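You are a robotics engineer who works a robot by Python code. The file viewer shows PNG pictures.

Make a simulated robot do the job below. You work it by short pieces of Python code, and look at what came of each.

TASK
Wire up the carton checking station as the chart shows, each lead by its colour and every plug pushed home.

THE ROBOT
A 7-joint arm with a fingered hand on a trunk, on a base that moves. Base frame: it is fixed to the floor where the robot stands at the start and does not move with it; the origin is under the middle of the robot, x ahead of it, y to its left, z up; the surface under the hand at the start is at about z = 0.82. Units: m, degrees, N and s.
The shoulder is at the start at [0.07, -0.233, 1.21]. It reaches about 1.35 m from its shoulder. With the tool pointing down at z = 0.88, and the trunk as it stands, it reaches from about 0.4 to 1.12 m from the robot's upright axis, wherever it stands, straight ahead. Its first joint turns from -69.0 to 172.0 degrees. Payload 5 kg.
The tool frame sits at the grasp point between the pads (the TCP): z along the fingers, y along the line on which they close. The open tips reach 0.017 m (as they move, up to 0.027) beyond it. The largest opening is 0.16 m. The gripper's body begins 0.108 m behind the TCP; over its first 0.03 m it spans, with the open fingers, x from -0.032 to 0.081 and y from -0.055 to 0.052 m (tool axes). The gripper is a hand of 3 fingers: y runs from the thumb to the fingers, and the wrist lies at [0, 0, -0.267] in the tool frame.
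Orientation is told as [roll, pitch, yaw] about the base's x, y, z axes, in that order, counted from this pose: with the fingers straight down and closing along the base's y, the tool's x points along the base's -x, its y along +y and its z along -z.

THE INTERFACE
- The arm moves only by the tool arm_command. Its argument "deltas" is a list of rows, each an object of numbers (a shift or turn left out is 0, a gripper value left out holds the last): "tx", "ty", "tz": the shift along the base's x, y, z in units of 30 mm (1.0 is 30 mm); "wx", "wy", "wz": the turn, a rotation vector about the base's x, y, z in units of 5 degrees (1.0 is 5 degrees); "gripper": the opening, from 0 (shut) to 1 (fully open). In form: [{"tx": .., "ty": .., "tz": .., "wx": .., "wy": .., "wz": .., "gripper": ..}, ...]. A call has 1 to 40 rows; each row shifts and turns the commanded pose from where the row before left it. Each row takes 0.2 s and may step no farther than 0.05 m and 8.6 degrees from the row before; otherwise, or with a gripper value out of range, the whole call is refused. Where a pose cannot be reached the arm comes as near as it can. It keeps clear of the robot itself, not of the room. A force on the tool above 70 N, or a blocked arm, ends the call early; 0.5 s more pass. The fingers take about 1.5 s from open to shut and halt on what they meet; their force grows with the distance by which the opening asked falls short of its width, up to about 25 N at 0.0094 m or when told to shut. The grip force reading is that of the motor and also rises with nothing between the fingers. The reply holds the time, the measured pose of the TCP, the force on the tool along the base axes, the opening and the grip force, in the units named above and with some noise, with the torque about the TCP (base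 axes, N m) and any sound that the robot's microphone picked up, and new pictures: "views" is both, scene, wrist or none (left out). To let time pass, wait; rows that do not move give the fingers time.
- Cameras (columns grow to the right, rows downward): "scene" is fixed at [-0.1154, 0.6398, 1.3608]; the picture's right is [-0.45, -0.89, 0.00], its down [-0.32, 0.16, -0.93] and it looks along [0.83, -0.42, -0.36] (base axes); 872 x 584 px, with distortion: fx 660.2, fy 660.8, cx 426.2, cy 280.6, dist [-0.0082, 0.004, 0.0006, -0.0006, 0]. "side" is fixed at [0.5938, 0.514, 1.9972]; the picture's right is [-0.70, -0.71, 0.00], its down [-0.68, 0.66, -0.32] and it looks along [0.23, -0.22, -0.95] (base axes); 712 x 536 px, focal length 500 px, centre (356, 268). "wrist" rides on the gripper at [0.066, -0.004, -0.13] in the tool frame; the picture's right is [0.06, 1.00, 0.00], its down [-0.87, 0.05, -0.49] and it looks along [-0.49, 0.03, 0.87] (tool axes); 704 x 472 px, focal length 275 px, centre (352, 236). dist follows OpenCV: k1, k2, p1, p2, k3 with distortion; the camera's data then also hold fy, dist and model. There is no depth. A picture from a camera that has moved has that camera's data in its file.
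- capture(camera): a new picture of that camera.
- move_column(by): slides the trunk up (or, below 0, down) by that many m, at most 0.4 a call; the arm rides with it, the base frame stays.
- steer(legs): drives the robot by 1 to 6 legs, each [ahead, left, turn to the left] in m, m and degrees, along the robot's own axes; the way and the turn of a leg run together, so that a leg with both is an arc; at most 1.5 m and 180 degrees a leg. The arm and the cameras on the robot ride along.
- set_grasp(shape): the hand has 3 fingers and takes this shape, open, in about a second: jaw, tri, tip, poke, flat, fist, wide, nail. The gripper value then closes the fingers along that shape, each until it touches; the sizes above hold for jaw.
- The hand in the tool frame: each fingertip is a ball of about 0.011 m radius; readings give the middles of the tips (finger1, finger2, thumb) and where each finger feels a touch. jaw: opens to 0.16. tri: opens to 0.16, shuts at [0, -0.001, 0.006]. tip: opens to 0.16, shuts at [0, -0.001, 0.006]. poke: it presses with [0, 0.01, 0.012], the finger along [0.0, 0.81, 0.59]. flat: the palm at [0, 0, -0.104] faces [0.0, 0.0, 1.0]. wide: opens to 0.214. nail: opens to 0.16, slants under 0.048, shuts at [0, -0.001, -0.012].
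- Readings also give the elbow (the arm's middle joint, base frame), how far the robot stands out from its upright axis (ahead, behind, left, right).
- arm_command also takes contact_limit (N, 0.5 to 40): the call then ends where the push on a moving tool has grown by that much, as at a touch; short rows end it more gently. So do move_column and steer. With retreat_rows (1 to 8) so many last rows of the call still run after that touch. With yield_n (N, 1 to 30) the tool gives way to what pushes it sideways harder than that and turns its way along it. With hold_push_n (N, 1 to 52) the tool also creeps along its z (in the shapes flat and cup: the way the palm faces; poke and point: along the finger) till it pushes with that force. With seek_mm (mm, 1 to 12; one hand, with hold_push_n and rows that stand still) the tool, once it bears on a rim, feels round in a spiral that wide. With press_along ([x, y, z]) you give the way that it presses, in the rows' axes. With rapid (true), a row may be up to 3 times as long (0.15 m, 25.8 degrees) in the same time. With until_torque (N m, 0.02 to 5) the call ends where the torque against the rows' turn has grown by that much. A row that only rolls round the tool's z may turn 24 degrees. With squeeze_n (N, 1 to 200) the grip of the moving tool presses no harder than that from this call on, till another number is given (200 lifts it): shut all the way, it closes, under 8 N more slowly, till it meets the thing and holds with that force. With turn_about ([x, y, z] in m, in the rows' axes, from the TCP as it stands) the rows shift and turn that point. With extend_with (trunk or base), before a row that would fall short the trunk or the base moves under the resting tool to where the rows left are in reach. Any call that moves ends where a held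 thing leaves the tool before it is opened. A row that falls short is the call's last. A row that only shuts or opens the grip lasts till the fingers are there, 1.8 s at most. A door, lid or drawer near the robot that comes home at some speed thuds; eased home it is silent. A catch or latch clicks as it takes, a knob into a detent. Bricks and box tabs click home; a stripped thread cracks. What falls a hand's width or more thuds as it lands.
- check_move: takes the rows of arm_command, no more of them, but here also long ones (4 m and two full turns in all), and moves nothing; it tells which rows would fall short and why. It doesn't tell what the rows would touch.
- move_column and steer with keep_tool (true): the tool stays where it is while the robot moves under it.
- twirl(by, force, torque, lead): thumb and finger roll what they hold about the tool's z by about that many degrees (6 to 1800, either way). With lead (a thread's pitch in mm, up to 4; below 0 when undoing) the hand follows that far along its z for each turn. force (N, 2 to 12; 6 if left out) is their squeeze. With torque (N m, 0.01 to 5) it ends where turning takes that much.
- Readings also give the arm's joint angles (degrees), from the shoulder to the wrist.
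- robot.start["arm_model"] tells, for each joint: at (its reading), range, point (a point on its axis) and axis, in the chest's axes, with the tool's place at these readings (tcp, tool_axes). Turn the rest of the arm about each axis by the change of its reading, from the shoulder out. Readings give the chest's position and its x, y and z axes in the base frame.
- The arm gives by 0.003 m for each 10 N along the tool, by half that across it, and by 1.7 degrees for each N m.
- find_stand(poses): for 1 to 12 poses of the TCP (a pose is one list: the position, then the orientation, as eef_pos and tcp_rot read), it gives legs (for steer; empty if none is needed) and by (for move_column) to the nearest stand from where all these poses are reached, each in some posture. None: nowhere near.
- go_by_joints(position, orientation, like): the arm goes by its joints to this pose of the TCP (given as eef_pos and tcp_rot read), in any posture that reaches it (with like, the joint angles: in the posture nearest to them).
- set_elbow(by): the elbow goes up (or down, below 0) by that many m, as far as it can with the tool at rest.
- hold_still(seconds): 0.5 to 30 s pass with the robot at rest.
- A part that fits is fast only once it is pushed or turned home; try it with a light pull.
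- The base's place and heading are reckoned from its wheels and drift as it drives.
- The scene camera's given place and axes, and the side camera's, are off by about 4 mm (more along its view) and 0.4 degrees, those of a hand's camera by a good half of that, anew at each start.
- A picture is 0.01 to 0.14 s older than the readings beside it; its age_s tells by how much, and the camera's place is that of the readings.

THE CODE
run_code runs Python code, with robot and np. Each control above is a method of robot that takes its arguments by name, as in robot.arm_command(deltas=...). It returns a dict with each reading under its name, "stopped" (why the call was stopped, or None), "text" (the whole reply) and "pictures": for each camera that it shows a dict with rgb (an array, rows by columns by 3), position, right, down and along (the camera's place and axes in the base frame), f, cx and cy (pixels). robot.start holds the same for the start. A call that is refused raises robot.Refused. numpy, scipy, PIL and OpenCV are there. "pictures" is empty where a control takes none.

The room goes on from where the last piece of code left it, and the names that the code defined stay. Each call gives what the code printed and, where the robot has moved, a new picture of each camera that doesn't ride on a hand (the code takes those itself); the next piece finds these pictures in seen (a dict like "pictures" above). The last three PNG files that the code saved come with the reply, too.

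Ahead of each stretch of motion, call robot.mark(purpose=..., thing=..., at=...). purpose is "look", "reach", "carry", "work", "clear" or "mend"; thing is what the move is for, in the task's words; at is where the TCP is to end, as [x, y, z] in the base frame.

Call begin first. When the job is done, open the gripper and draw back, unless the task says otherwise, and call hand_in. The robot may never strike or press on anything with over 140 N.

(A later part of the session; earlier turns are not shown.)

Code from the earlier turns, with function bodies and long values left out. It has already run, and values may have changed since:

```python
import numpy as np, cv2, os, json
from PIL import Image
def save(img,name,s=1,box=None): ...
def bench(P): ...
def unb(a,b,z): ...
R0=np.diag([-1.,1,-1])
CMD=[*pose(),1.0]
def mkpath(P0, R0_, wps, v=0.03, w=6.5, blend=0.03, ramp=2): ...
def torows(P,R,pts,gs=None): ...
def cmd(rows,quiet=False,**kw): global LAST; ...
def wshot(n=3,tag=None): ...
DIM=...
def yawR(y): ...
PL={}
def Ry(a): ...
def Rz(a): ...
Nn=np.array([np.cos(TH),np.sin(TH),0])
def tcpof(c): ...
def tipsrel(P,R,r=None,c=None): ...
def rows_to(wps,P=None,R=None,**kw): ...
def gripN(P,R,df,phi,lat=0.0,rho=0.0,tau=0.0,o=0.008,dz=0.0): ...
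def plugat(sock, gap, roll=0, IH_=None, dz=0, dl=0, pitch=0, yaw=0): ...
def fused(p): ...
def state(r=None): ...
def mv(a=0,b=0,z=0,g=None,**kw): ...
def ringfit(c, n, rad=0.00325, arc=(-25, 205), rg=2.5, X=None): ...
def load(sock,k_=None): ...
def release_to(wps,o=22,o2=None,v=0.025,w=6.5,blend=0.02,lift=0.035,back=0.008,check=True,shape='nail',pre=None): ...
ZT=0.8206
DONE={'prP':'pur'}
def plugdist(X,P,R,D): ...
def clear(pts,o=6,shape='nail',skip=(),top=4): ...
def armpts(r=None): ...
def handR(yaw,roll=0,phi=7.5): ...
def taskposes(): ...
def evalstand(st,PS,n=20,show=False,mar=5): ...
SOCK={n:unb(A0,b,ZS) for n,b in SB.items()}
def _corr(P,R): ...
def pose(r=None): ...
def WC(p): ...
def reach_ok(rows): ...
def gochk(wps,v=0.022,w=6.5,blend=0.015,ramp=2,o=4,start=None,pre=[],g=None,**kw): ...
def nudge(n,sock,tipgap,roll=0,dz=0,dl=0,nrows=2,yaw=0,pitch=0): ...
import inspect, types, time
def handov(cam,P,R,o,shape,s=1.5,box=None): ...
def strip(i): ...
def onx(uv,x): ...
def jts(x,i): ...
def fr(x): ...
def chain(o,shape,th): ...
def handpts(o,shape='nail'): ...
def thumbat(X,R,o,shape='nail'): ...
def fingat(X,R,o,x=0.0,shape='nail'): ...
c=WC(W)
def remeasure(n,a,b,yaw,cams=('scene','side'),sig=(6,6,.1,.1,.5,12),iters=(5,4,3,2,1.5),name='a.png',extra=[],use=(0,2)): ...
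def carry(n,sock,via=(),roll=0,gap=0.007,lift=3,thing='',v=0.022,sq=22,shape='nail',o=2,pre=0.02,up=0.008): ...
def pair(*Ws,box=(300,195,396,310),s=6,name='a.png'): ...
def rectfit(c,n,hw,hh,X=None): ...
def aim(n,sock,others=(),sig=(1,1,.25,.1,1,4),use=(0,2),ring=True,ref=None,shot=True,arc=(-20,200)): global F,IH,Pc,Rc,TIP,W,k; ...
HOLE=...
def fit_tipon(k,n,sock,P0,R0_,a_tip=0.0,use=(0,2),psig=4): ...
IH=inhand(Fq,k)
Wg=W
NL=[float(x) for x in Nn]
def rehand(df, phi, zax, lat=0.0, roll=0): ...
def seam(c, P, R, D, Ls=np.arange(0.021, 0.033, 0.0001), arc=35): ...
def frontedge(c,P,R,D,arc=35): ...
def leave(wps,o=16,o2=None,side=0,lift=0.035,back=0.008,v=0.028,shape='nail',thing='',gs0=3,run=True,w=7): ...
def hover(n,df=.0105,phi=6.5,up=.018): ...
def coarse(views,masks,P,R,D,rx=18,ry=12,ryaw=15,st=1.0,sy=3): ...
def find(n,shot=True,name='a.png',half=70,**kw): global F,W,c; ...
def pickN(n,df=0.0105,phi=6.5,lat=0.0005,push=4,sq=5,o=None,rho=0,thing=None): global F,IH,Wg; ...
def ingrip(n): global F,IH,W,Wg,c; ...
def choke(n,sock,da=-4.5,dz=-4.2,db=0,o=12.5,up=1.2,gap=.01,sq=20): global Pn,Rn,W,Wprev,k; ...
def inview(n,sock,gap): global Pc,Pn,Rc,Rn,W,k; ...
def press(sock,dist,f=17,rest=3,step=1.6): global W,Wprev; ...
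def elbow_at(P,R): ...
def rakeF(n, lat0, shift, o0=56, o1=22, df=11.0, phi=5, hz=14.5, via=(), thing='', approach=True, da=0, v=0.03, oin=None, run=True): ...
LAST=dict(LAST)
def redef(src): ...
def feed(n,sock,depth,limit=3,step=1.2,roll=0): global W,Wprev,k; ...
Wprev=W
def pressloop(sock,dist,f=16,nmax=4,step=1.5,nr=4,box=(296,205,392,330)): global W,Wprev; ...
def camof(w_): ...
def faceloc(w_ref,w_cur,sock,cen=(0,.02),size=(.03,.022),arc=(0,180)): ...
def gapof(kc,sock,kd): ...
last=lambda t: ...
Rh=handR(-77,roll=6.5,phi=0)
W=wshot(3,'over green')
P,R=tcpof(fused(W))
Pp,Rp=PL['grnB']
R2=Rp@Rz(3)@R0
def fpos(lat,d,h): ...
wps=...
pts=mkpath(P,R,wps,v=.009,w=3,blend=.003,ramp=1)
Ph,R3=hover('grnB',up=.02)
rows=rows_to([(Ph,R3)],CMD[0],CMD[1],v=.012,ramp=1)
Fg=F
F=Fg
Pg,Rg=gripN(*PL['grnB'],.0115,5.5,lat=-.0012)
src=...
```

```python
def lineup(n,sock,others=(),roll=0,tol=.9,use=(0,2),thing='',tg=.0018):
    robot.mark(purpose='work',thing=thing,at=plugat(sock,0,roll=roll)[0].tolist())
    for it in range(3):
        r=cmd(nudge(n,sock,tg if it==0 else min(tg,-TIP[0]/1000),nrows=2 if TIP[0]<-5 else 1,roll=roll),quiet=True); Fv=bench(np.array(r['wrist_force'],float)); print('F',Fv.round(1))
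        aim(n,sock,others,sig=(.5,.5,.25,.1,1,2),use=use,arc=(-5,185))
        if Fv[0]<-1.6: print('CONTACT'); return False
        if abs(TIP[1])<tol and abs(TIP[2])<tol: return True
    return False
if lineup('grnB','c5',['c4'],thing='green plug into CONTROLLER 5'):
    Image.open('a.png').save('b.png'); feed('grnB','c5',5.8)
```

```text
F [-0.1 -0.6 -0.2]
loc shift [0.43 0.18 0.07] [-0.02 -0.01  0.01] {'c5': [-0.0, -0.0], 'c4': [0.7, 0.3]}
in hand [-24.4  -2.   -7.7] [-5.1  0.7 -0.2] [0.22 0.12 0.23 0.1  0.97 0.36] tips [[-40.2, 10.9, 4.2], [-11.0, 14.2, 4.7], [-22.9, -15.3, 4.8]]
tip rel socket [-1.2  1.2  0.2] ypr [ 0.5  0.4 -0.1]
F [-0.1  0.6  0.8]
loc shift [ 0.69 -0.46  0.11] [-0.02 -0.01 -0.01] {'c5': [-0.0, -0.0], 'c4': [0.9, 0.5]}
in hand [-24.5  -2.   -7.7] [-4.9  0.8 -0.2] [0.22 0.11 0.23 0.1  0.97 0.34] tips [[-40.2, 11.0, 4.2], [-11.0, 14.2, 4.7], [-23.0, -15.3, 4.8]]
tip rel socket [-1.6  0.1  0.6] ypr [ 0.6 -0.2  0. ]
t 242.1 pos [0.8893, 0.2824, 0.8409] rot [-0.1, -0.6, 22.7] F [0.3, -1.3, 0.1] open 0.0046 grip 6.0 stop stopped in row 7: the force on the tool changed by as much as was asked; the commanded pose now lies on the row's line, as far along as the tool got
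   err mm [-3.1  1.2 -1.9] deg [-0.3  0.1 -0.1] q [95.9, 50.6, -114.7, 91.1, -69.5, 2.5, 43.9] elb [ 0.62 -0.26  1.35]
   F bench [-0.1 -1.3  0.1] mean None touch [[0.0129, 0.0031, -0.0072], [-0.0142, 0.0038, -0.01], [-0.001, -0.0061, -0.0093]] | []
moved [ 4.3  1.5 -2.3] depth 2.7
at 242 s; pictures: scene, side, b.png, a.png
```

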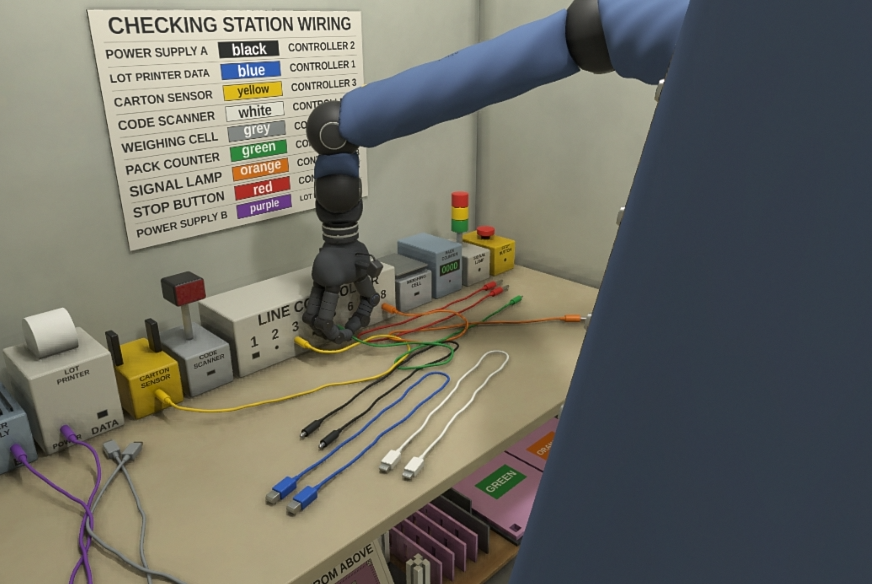

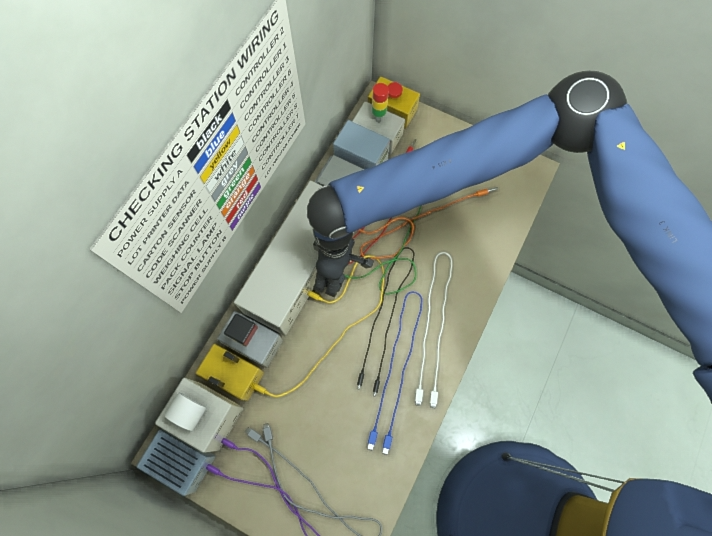

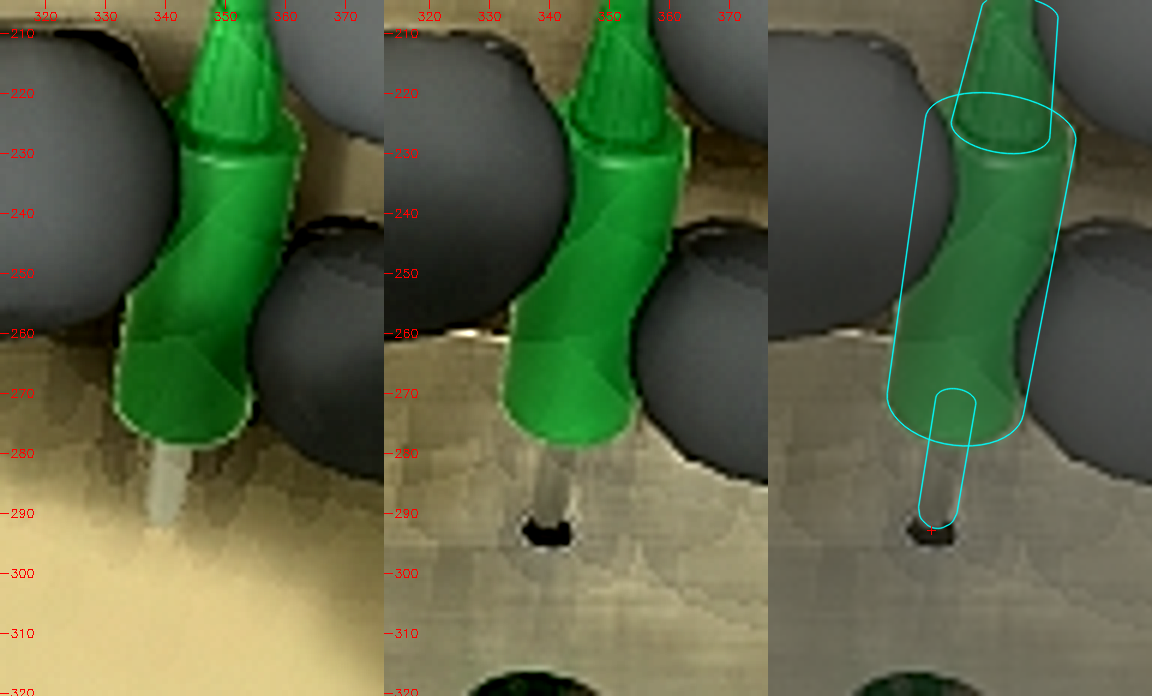

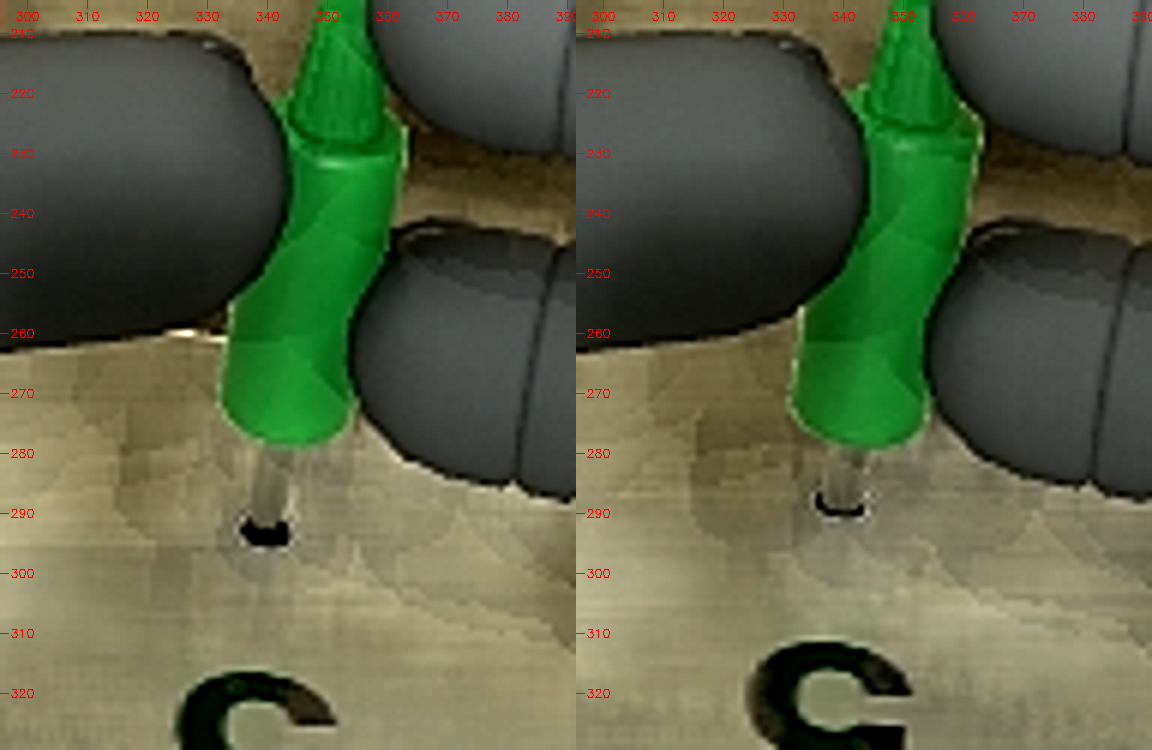

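```python
Ps=pose()[0]; CMD[0],CMD[1]=pose()
r=cmd([mv(.8,-.3,.8),mv(.6,0,.5),{}],hold_push_n=3.5,press_along=NL); state(); print((bench(pose()[0]-Ps)*1000).round(1))
W=wshot(2,'c5 seat'); kc,m=faceloc(last('aim c5'),W,'c5'); g_=.01
for it in range(3): g_-=frontedge(kc,SOCK['c5']-Nn*g_,yawR(0),DIM['grn'])
print(m,'gap',g_, (bench(tcpof(kc)[0]-SOCK['c5'])*1000).round(1))
if g_<.0108: choke('grnB','c5',da=-4.0,dz=-4.0,up=2.4)
```

```text
t 242.9 pos [0.8909, 0.2808, 0.8417] rot [-0.1, -0.6, 22.7] F [-2.8, -1.5, 0.5] open 0.0044 grip 6.0 stop None
   err mm [-0.4 -1.7 -0.5] deg [0. 0. 0.] q [95.9, 50.6, -114.7, 90.8, -69.5, 2.6, 43.7] elb [ 0.63 -0.26  1.35]
   F bench [-3.1 -0.6  0.5] mean None touch [[0.0119, 0.0033, -0.0037], [-0.0142, 0.0031, -0.0088], [-0.0008, -0.0057, -0.0091]] | []
[ 1.  -2.   0.8]
0.9265413 gap 0.011400000000000018 [-35.1  -0.1  -7. ]
at 243 s; pictures: scene, side
```

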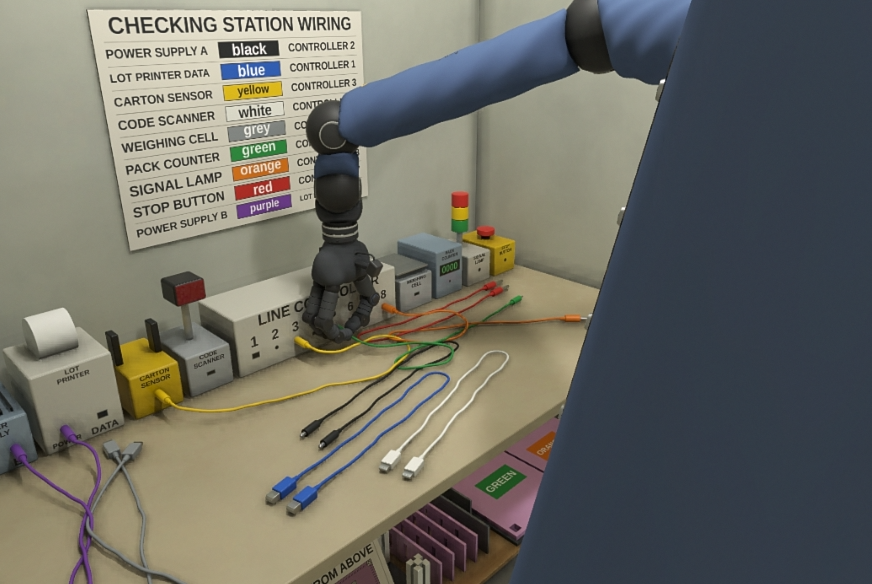

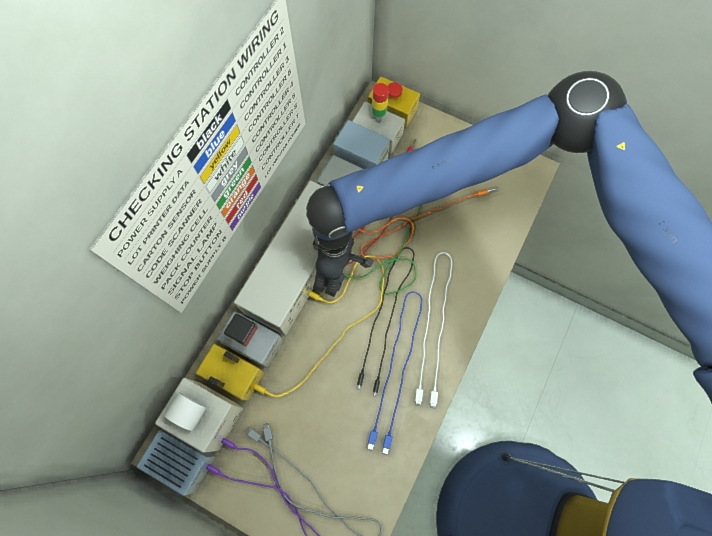

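```python
pair(last('aim c5'),W,box=(305,195,385,305),s=7)
Pc,Rc=tcpof(kc); print([((np.array(t)@Rc.T+Pc-SOCK['c5'])@yawR(0)*1000).round(1).tolist() for t in LAST['touch']])
D=DIM['grn']
def pitchfit(kc,sock,D,Lseam,yaw=0,g0=.01):
    out=[]
    for pit in(-9,-6,-3,0,3):
        Rq=yawR(yaw)@Ry(pit); g_=g0
        for it in range(3): Pq=SOCK[sock]-Rq[:,0]*g_; g_-=frontedge(kc,Pq,Rq,D)
        out.append((pit,round(g_*1000,1),round(seam(kc,Pq,Rq,D)[0]*1000,1)))
    print(out)
kg=camof(Wg); Pg_,Rg_=tcpof(kg); Pq,Rq=Pg_+Rg_@IH[0],Rg_@IH[1]; fe=frontedge(kg,Pq,Rq,D); print('lying seam',seam(kg,Pq+Rq[:,0]*fe,Rq,D),fe)
pitchfit(kc,'c5',D,0)
```

```text
[[-47.3, 2.2, -3.4], [-21.3, 4.2, 1.9], [-33.9, -5.7, 2.1]]
lying seam (np.float64(0.027199999999999964), np.float64(-15.663620750351647)) -0.0002000000000000066
[(-9, np.float64(9.4), np.float64(28.4)), (-6, np.float64(10.0), np.float64(28.7)), (-3, np.float64(10.7), np.float64(29.1)), (0, np.float64(11.4), np.float64(29.6)), (3, np.float64(12.2), np.float64(30.2))]
at 243 s; pictures: a.png
```

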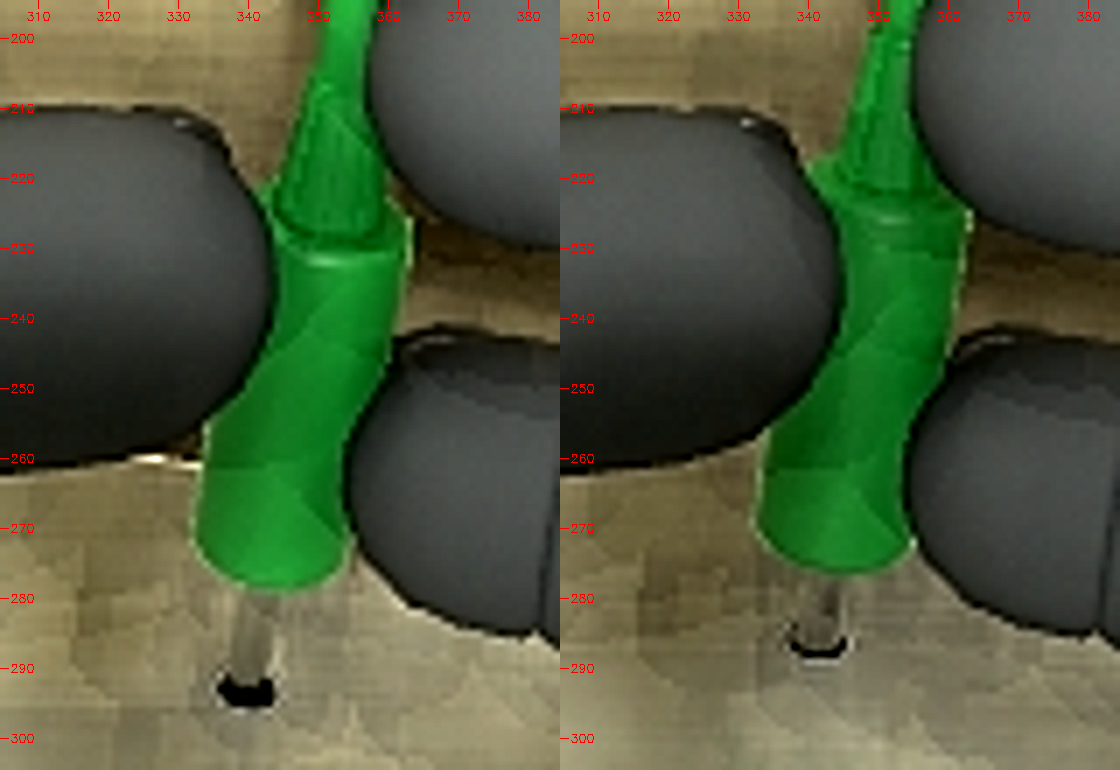

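```python
choke('grnB','c5',da=-4.5,dz=-6.8,up=3.2,db=0)
kc,m=faceloc(last('aim c5'),W,'c5'); print(m,(bench(tcpof(kc)[0]-SOCK['c5'])*1000).round(1)); pitchfit(kc,'c5',D,0)
```

```text
t 246.0 pos [0.8864, 0.2796, 0.8381] rot [-0.1, -0.5, 22.7] F [-0.3, 0.8, -1.5] open 0.0031 grip 13.6 stop None
   err mm [ 0.3 -1.5 -0.5] deg [-0.   0.1 -0. ] q [95.6, 50.9, -114.5, 91.5, -69.5, 2.2, 43.9] elb [ 0.62 -0.27  1.35]
   F bench [-0.   0.9 -1.5] mean None touch [[0.0102, 0.0029, -0.0113], [-0.0148, 0.004, -0.012], [-0.0006, -0.007, -0.0123]] | []
[[0.0154, 0.0092, -0.0116], [-0.014, 0.0114, -0.0116], [0.0002, -0.0161, -0.0141]]
gap 11.1(0.9) mm yaw 1.0(0.4) pitch(nose down+) -4.8(4.0) off 0.09 -0.03 [67]
[[-44.1, 8.5, 3.4], [-15.0, 12.7, 1.2], [-27.1, -15.7, 4.7]]
   load F [-0.   0.9 -1.5] M about socket [-0.008 -0.021  0.007]
touch rel socket [[-49.8, 1.8, -1.5], [-24.9, 5.0, -0.6], [-38.2, -7.1, -0.4]]
0.9519826 [-39.2  -0.3 -10.8]
[(-9, np.float64(8.7), np.float64(26.6)), (-6, np.float64(9.3), np.float64(27.0)), (-3, np.float64(10.0), np.float64(27.4)), (0, np.float64(10.7), np.float64(28.1)), (3, np.float64(11.6), np.float64(28.7))]
at 246 s; pictures: scene, side, a.png
```

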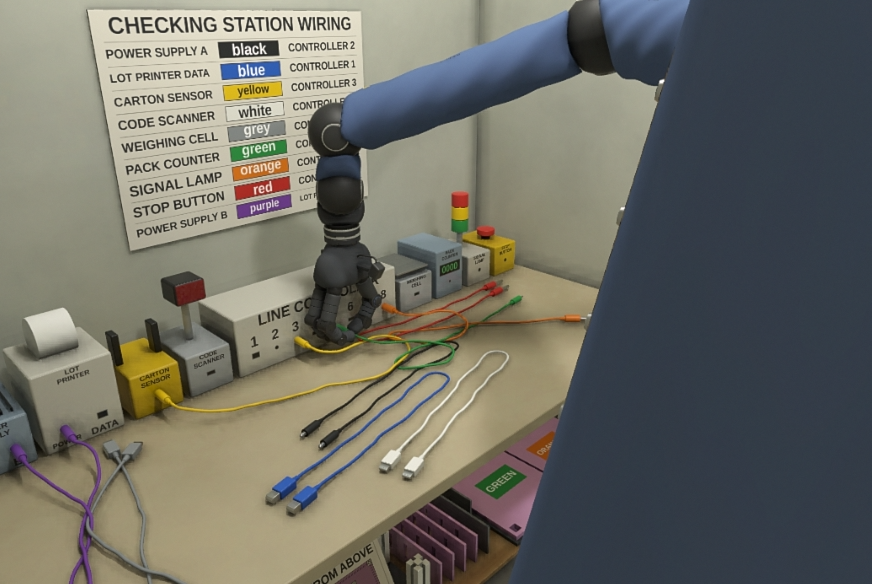

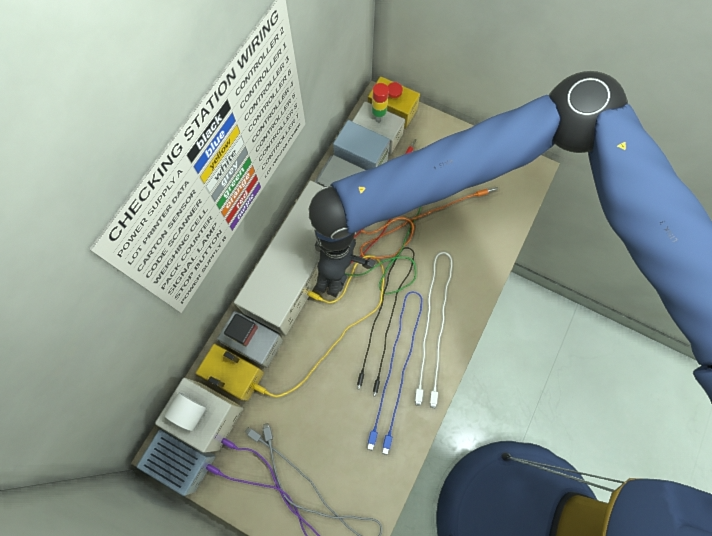

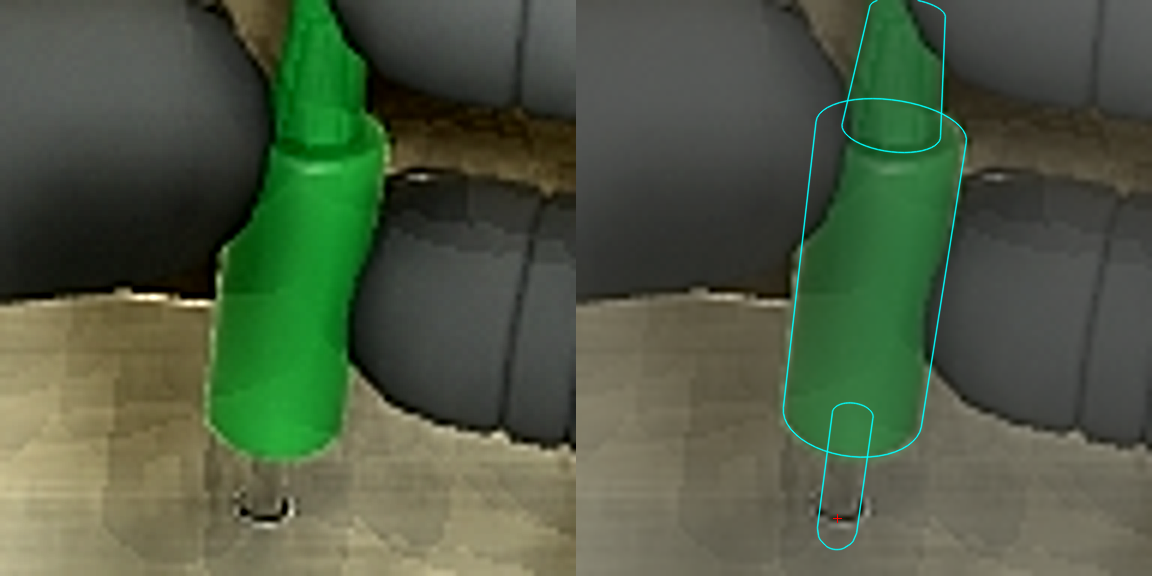

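```python
def pressloop(sock,dist,f=17,nmax=4,step=1.5,nr=4,box=(296,205,392,330),dz0=0,db0=0):
    global W,Wprev
    Ps=pose()[0]; Wprev=W; snap=False
    for it in range(nmax):
        CMD[0],CMD[1]=pose(); Fv=bench(np.array(LAST['wrist_force'],float)); done=(pose()[0]-Ps)@Nn*1000
        dz=float(np.clip(.36*Fv[2],-1.6,1.8)) if abs(Fv[2])>1 and -Fv[0]>5 else 0; db=float(np.clip(.2*Fv[1],-1,1)) if abs(Fv[1])>1.2 and -Fv[0]>5 else 0
        if it==0: dz+=dz0; db+=db0
        left=dist-done; n_=int(np.clip(round(left/step),1,nr)); st=step if -Fv[0]<f+2 else .6
        r=cmd([mv(st,db/2,dz/2),mv(st if n_>1 else 0,db/2,dz/2)]+[mv(st)]*max(0,n_-2)+([{},{}] if left<nr*step+1.5 else []),hold_push_n=f,press_along=NL,quiet=True)
        snap='snap' in r['text']; Fv=bench(np.array(r['wrist_force'],float)); print(it,'moved',(bench(pose()[0]-Ps)*1000).round(1),'F',Fv.round(1),r['opening'],r['finger_force'],r['stopped'],'SNAP' if snap else '')
        if snap and -Fv[0]<13: r=cmd([mv(.8),{},{}],hold_push_n=f,press_along=NL,quiet=True); print('  bottom F',bench(np.array(r['wrist_force'],float)).round(1))
        if snap or r['stopped'] or (pose()[0]-Ps)@Nn*1000>dist+3: break
    state(); W=wshot(3,sock+' press'); pair(Wprev,W,box=box); return snap
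def finish(n,sock,**kw):
    kc,m=faceloc(last('aim '+sock),W,sock,**kw); g=gapof(kc,sock,n[:3]); print('match',round(m,2),'gap',round(g,1)); return g
if pressloop('c5',10.5,dz0=1.0,db0=.4): DONE['c5']='grn'
finish('grnB','c5')
```

```text
0 moved [8.6 0.2 1.4] F [-9.5  0.9  0.7] 0.0028 19.6 None 
1 moved [11.8  0.8  2. ] F [-17.2   0.5  -0.6] 0.0028 19.9 None SNAP
   F bench [-17.2   0.5  -0.6] mean [-13.59, -3.02, -0.2] touch [[0.0115, 0.0029, -0.0109], [-0.015, 0.0041, -0.0121], [-0.0013, -0.0071, -0.0122]] | ['heard: snap']
match 0.94 gap 0.2
at 248 s; pictures: scene, side, a.png
```

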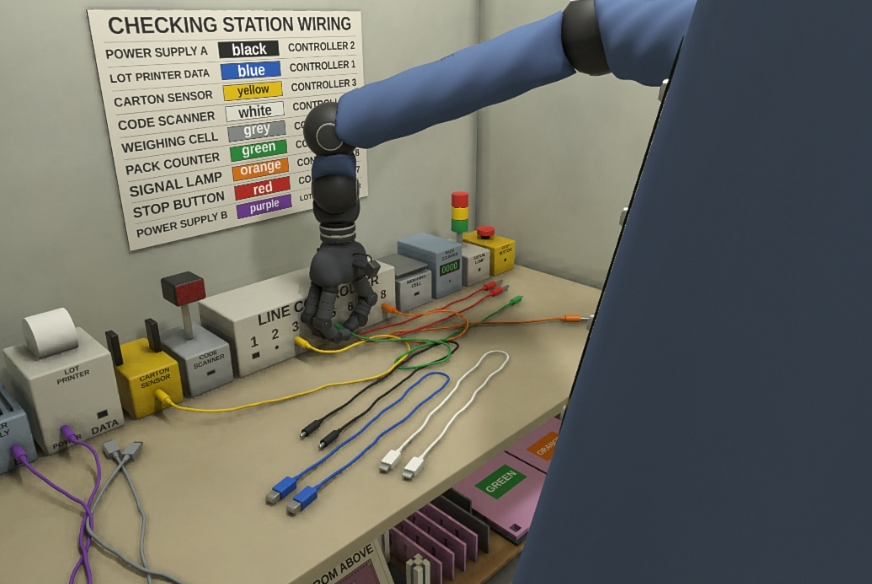

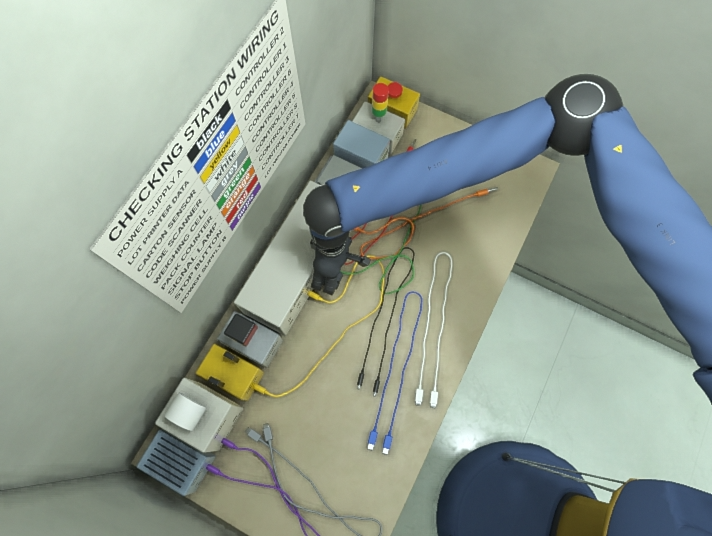

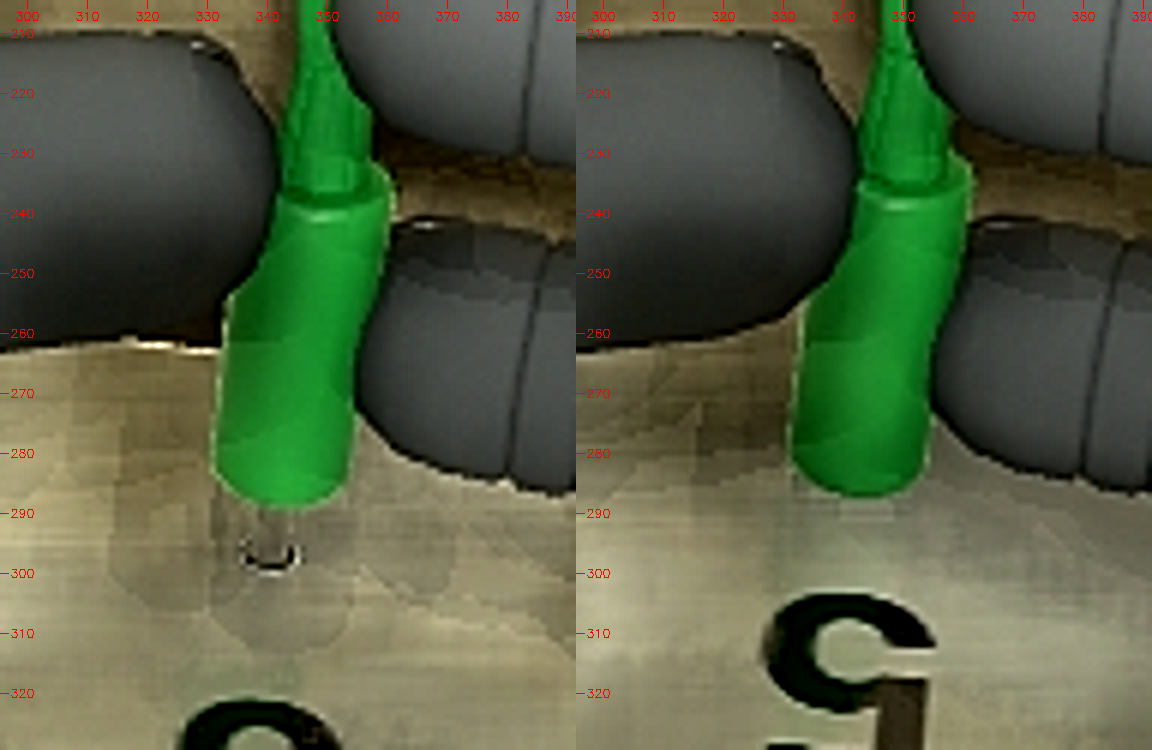

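```python
Ph,Rh=hover('grnA',up=.02)
r=leave([(unb(.87,-.15,.91),handR(-35)),(Ph+[0,0,.025],Rh),(Ph,Rh)],o=16,o2=19,thing='second green plug',v=.032)
F=find('grnA',rx=15,ry=12); save(W['rgb'],'w.png',1.5)
Pg,Rg=gripN(*PL['grnA'],.0115,5.5,lat=-.0015); print(clear([(Pg,Rg)],o=17.5,skip=('grnA','table')))
```

```text
17 rows {'grnA': (15.3, 'f2.0.00', 16), 'redB': (16.9, 'f2.1.00', 16), 'table': (18.9, 'f1.0.00', 16), 'ctl': (19.9, 'f2.1.67', 2), '@c5': (24.3, 'f2.0.00', 2)}
   F bench [-0.5 -0.  -0.3] mean None touch None | []
t 253.5 pos [0.9101, -0.0911, 0.8372] rot [0.1, 0.1, -58.4] F [1.3, -0.7, 0.3] open 0.0185 grip 0.0 stop None
   err mm [ 4.7  0.6 -1. ] deg [ 0.1 -0.  -0.1] q [99.0, 75.7, -117.8, 83.1, -71.0, 4.1, 92.3] elb [ 0.43 -0.42  1.34]
grnA [ 0.8406 -0.3841  0.8266] ypr [-84.1   0.    0. ] med 0.27 [140] tips [[-39.6, 16.9, 21.6], [-10.1, 21.2, 23.5], [-19.0, -22.7, 25.1]]
{'redB': (2.7, 'f2.1.00'), 'redA': (32.1, 'f2.1.33'), 'oraA': (46.1, 'th.1.50'), 'lamp': (53.5, 'f2.2.00')}
at 253 s; pictures: scene, side, a.png, w.png
```

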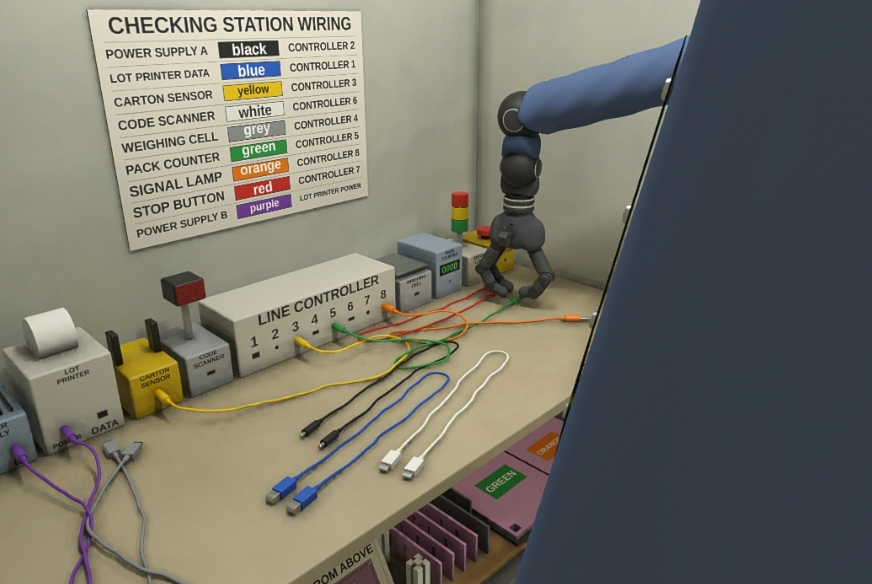

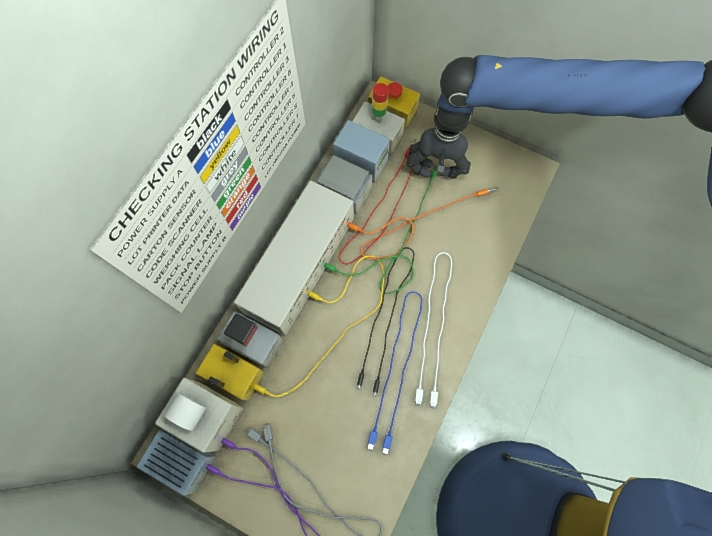

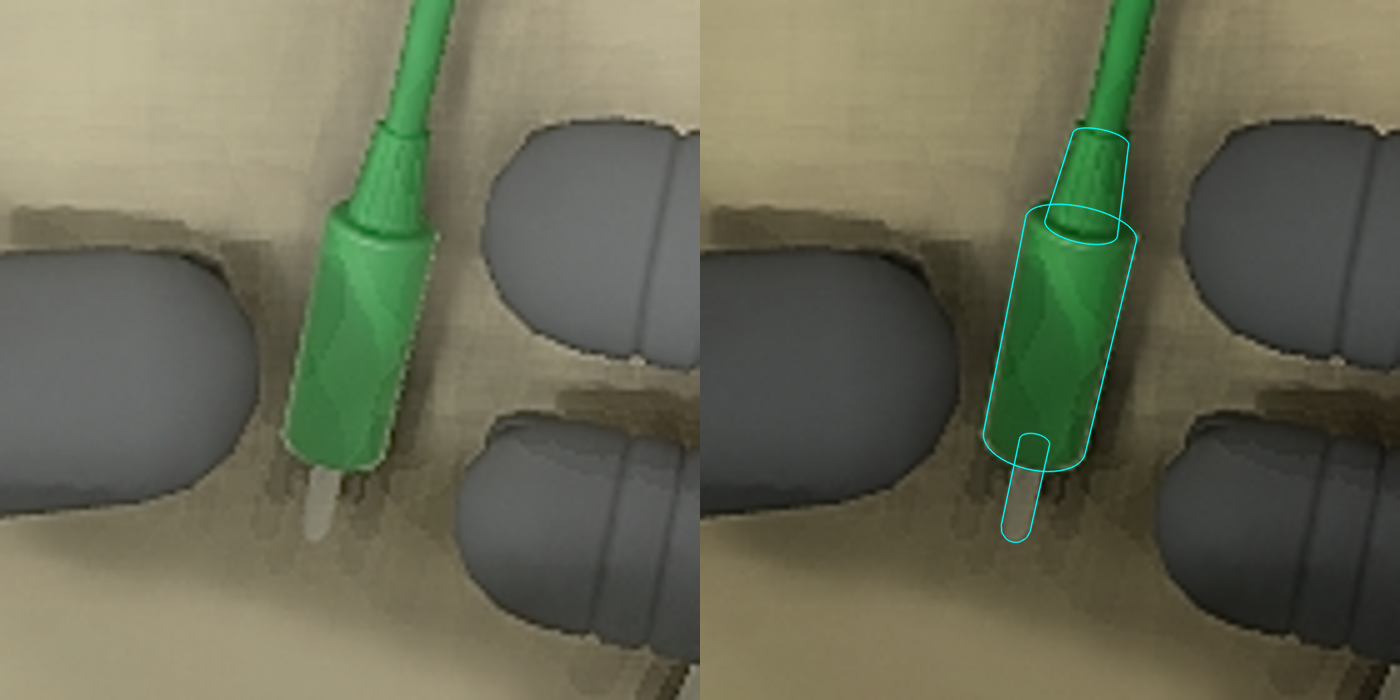

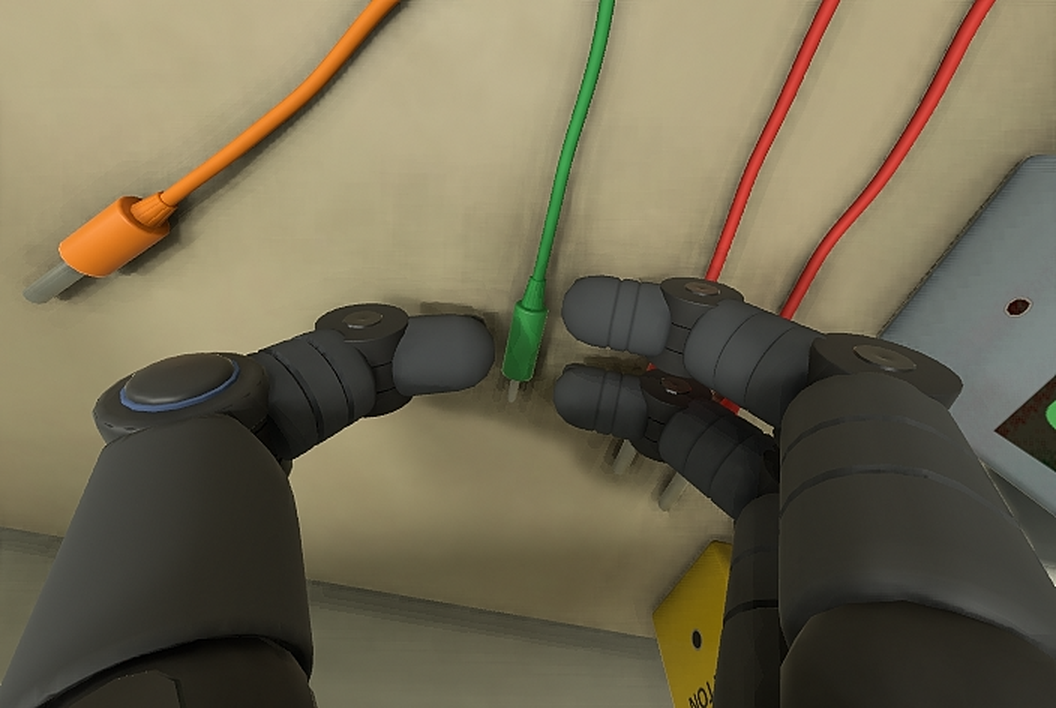

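```python
pickN('grnA',df=.0108,phi=5.5,lat=-.001,thing='second green plug')
d=tipsrel(F['P'],F['R'],c=c)
if LAST['finger_force']>3 and 8<-d[1,0]<13.5:
    carry('grnA','count',via=[(unb(.865,-.345,.868),handR(-55))],thing='green plug to PACK COUNTER',sq=6,gap=.006)
    aim('grnA','count',sig=(.7,1,.4,.1,1.5,4),use=(0,2)); save(W['rgb'],'w.png',1.5)
```

```text
down [0.9096, -0.09, 0.8175] [0.6, -1.5, 3.3] [[0.0145, 0.0173, -0.0022], [-0.0149, 0.0199, -0.0025], [0.0004, -0.0204, -0.0019]]
t 256.4 pos [0.91, -0.09, 0.8175] rot [0.2, 0.1, -60.8] F [-0.1, 1.0, 3.7] open 0.0057 grip 4.7 stop None
   err mm [ 1.2 -0.6 -1.7] deg [ 0.1 -0.1 -0. ] q [96.8, 75.3, -117.6, 82.6, -69.0, 4.2, 94.7] elb [ 0.44 -0.42  1.33]
   F bench [0.2 1.  3.7] mean [0.97, 0.76, 4.65] touch [[0.0148, 0.0081, -0.0055], [-0.0144, 0.0064, -0.007], [-0.0006, -0.0085, -0.0097]] | []
grnA ypr [-84.1   0.1   0. ] med 0.27 [72] tips [[-39.8, 10.7, 4.7], [-9.8, 13.2, 3.9], [-22.3, -14.9, 6.0]]
in hand [-23.7  -2.4  -8.1] [-5.5 -0.1 -0.2]
16 rows {'count': (19.5, 'f2.0.00'), 'weigh': (21.5, 'f2.2.17'), 'redB': (23.4, 'f2.1.00'), 'lamp': (24.3, 'th.2.00')} end {'count': (19.5, 'f2.0.00'), 'weigh': (21.5, 'f2.2.17'), 'table': (23.9, 'f2.0.00'), 'lamp': (24.3, 'th.2.00')} home {'count': (-0.5, 'f2.0.00'), 'weigh': (1.5, 'f2.2.17'), 'lamp': (4.6, 'th.1.83'), 'table': (23.9, 'f2.0.00')}
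lift 0.0051 4.9 [[0.0148, 0.0026, -0.008], [-0.0135, 0.0044, -0.0102], [-0.0006, -0.006, -0.009]]
t 261.1 pos [0.9767, -0.0137, 0.8431] rot [0.1, 0.0, 22.8] F [-0.2, 0.0, 0.0] open 0.004 grip 6.6 stop None
   err mm [-1.  -0.9 -0.3] deg [-0.1 -0.1 -0.5] q [101.9, 64.6, -124.4, 75.6, -68.0, 10.3, 15.0] elb [ 0.52 -0.36  1.36]
   F bench [-0.2  0.1  0. ] mean None touch [[0.0138, 0.0047, -0.0085], [-0.0145, 0.0033, -0.008], [-0.001, -0.0066, -0.0101]] | []
[[0.0149, 0.012, -0.0127], [-0.015, 0.0127, -0.0105], [-0.0002, -0.0145, -0.0129]]
loc shift [ 0.45 -0.33  0.35] [ 0.01 -0.01 -0.02] {'count': [0.0, -0.0]}
in hand [-23.1  -2.5  -7.9] [-6.2 -0.4 -0.2] [0.31 0.15 0.35 0.1  1.42 0.41] tips [[-39.3, 10.3, 5.0], [-9.7, 14.2, 2.7], [-21.4, -14.4, 5.0]]
tip rel socket [-5.5 -2.7  0.4] ypr [-1.2 -0.4 -0.1]
at 261 s; pictures: scene, side, b.png, a.png, w.png
```

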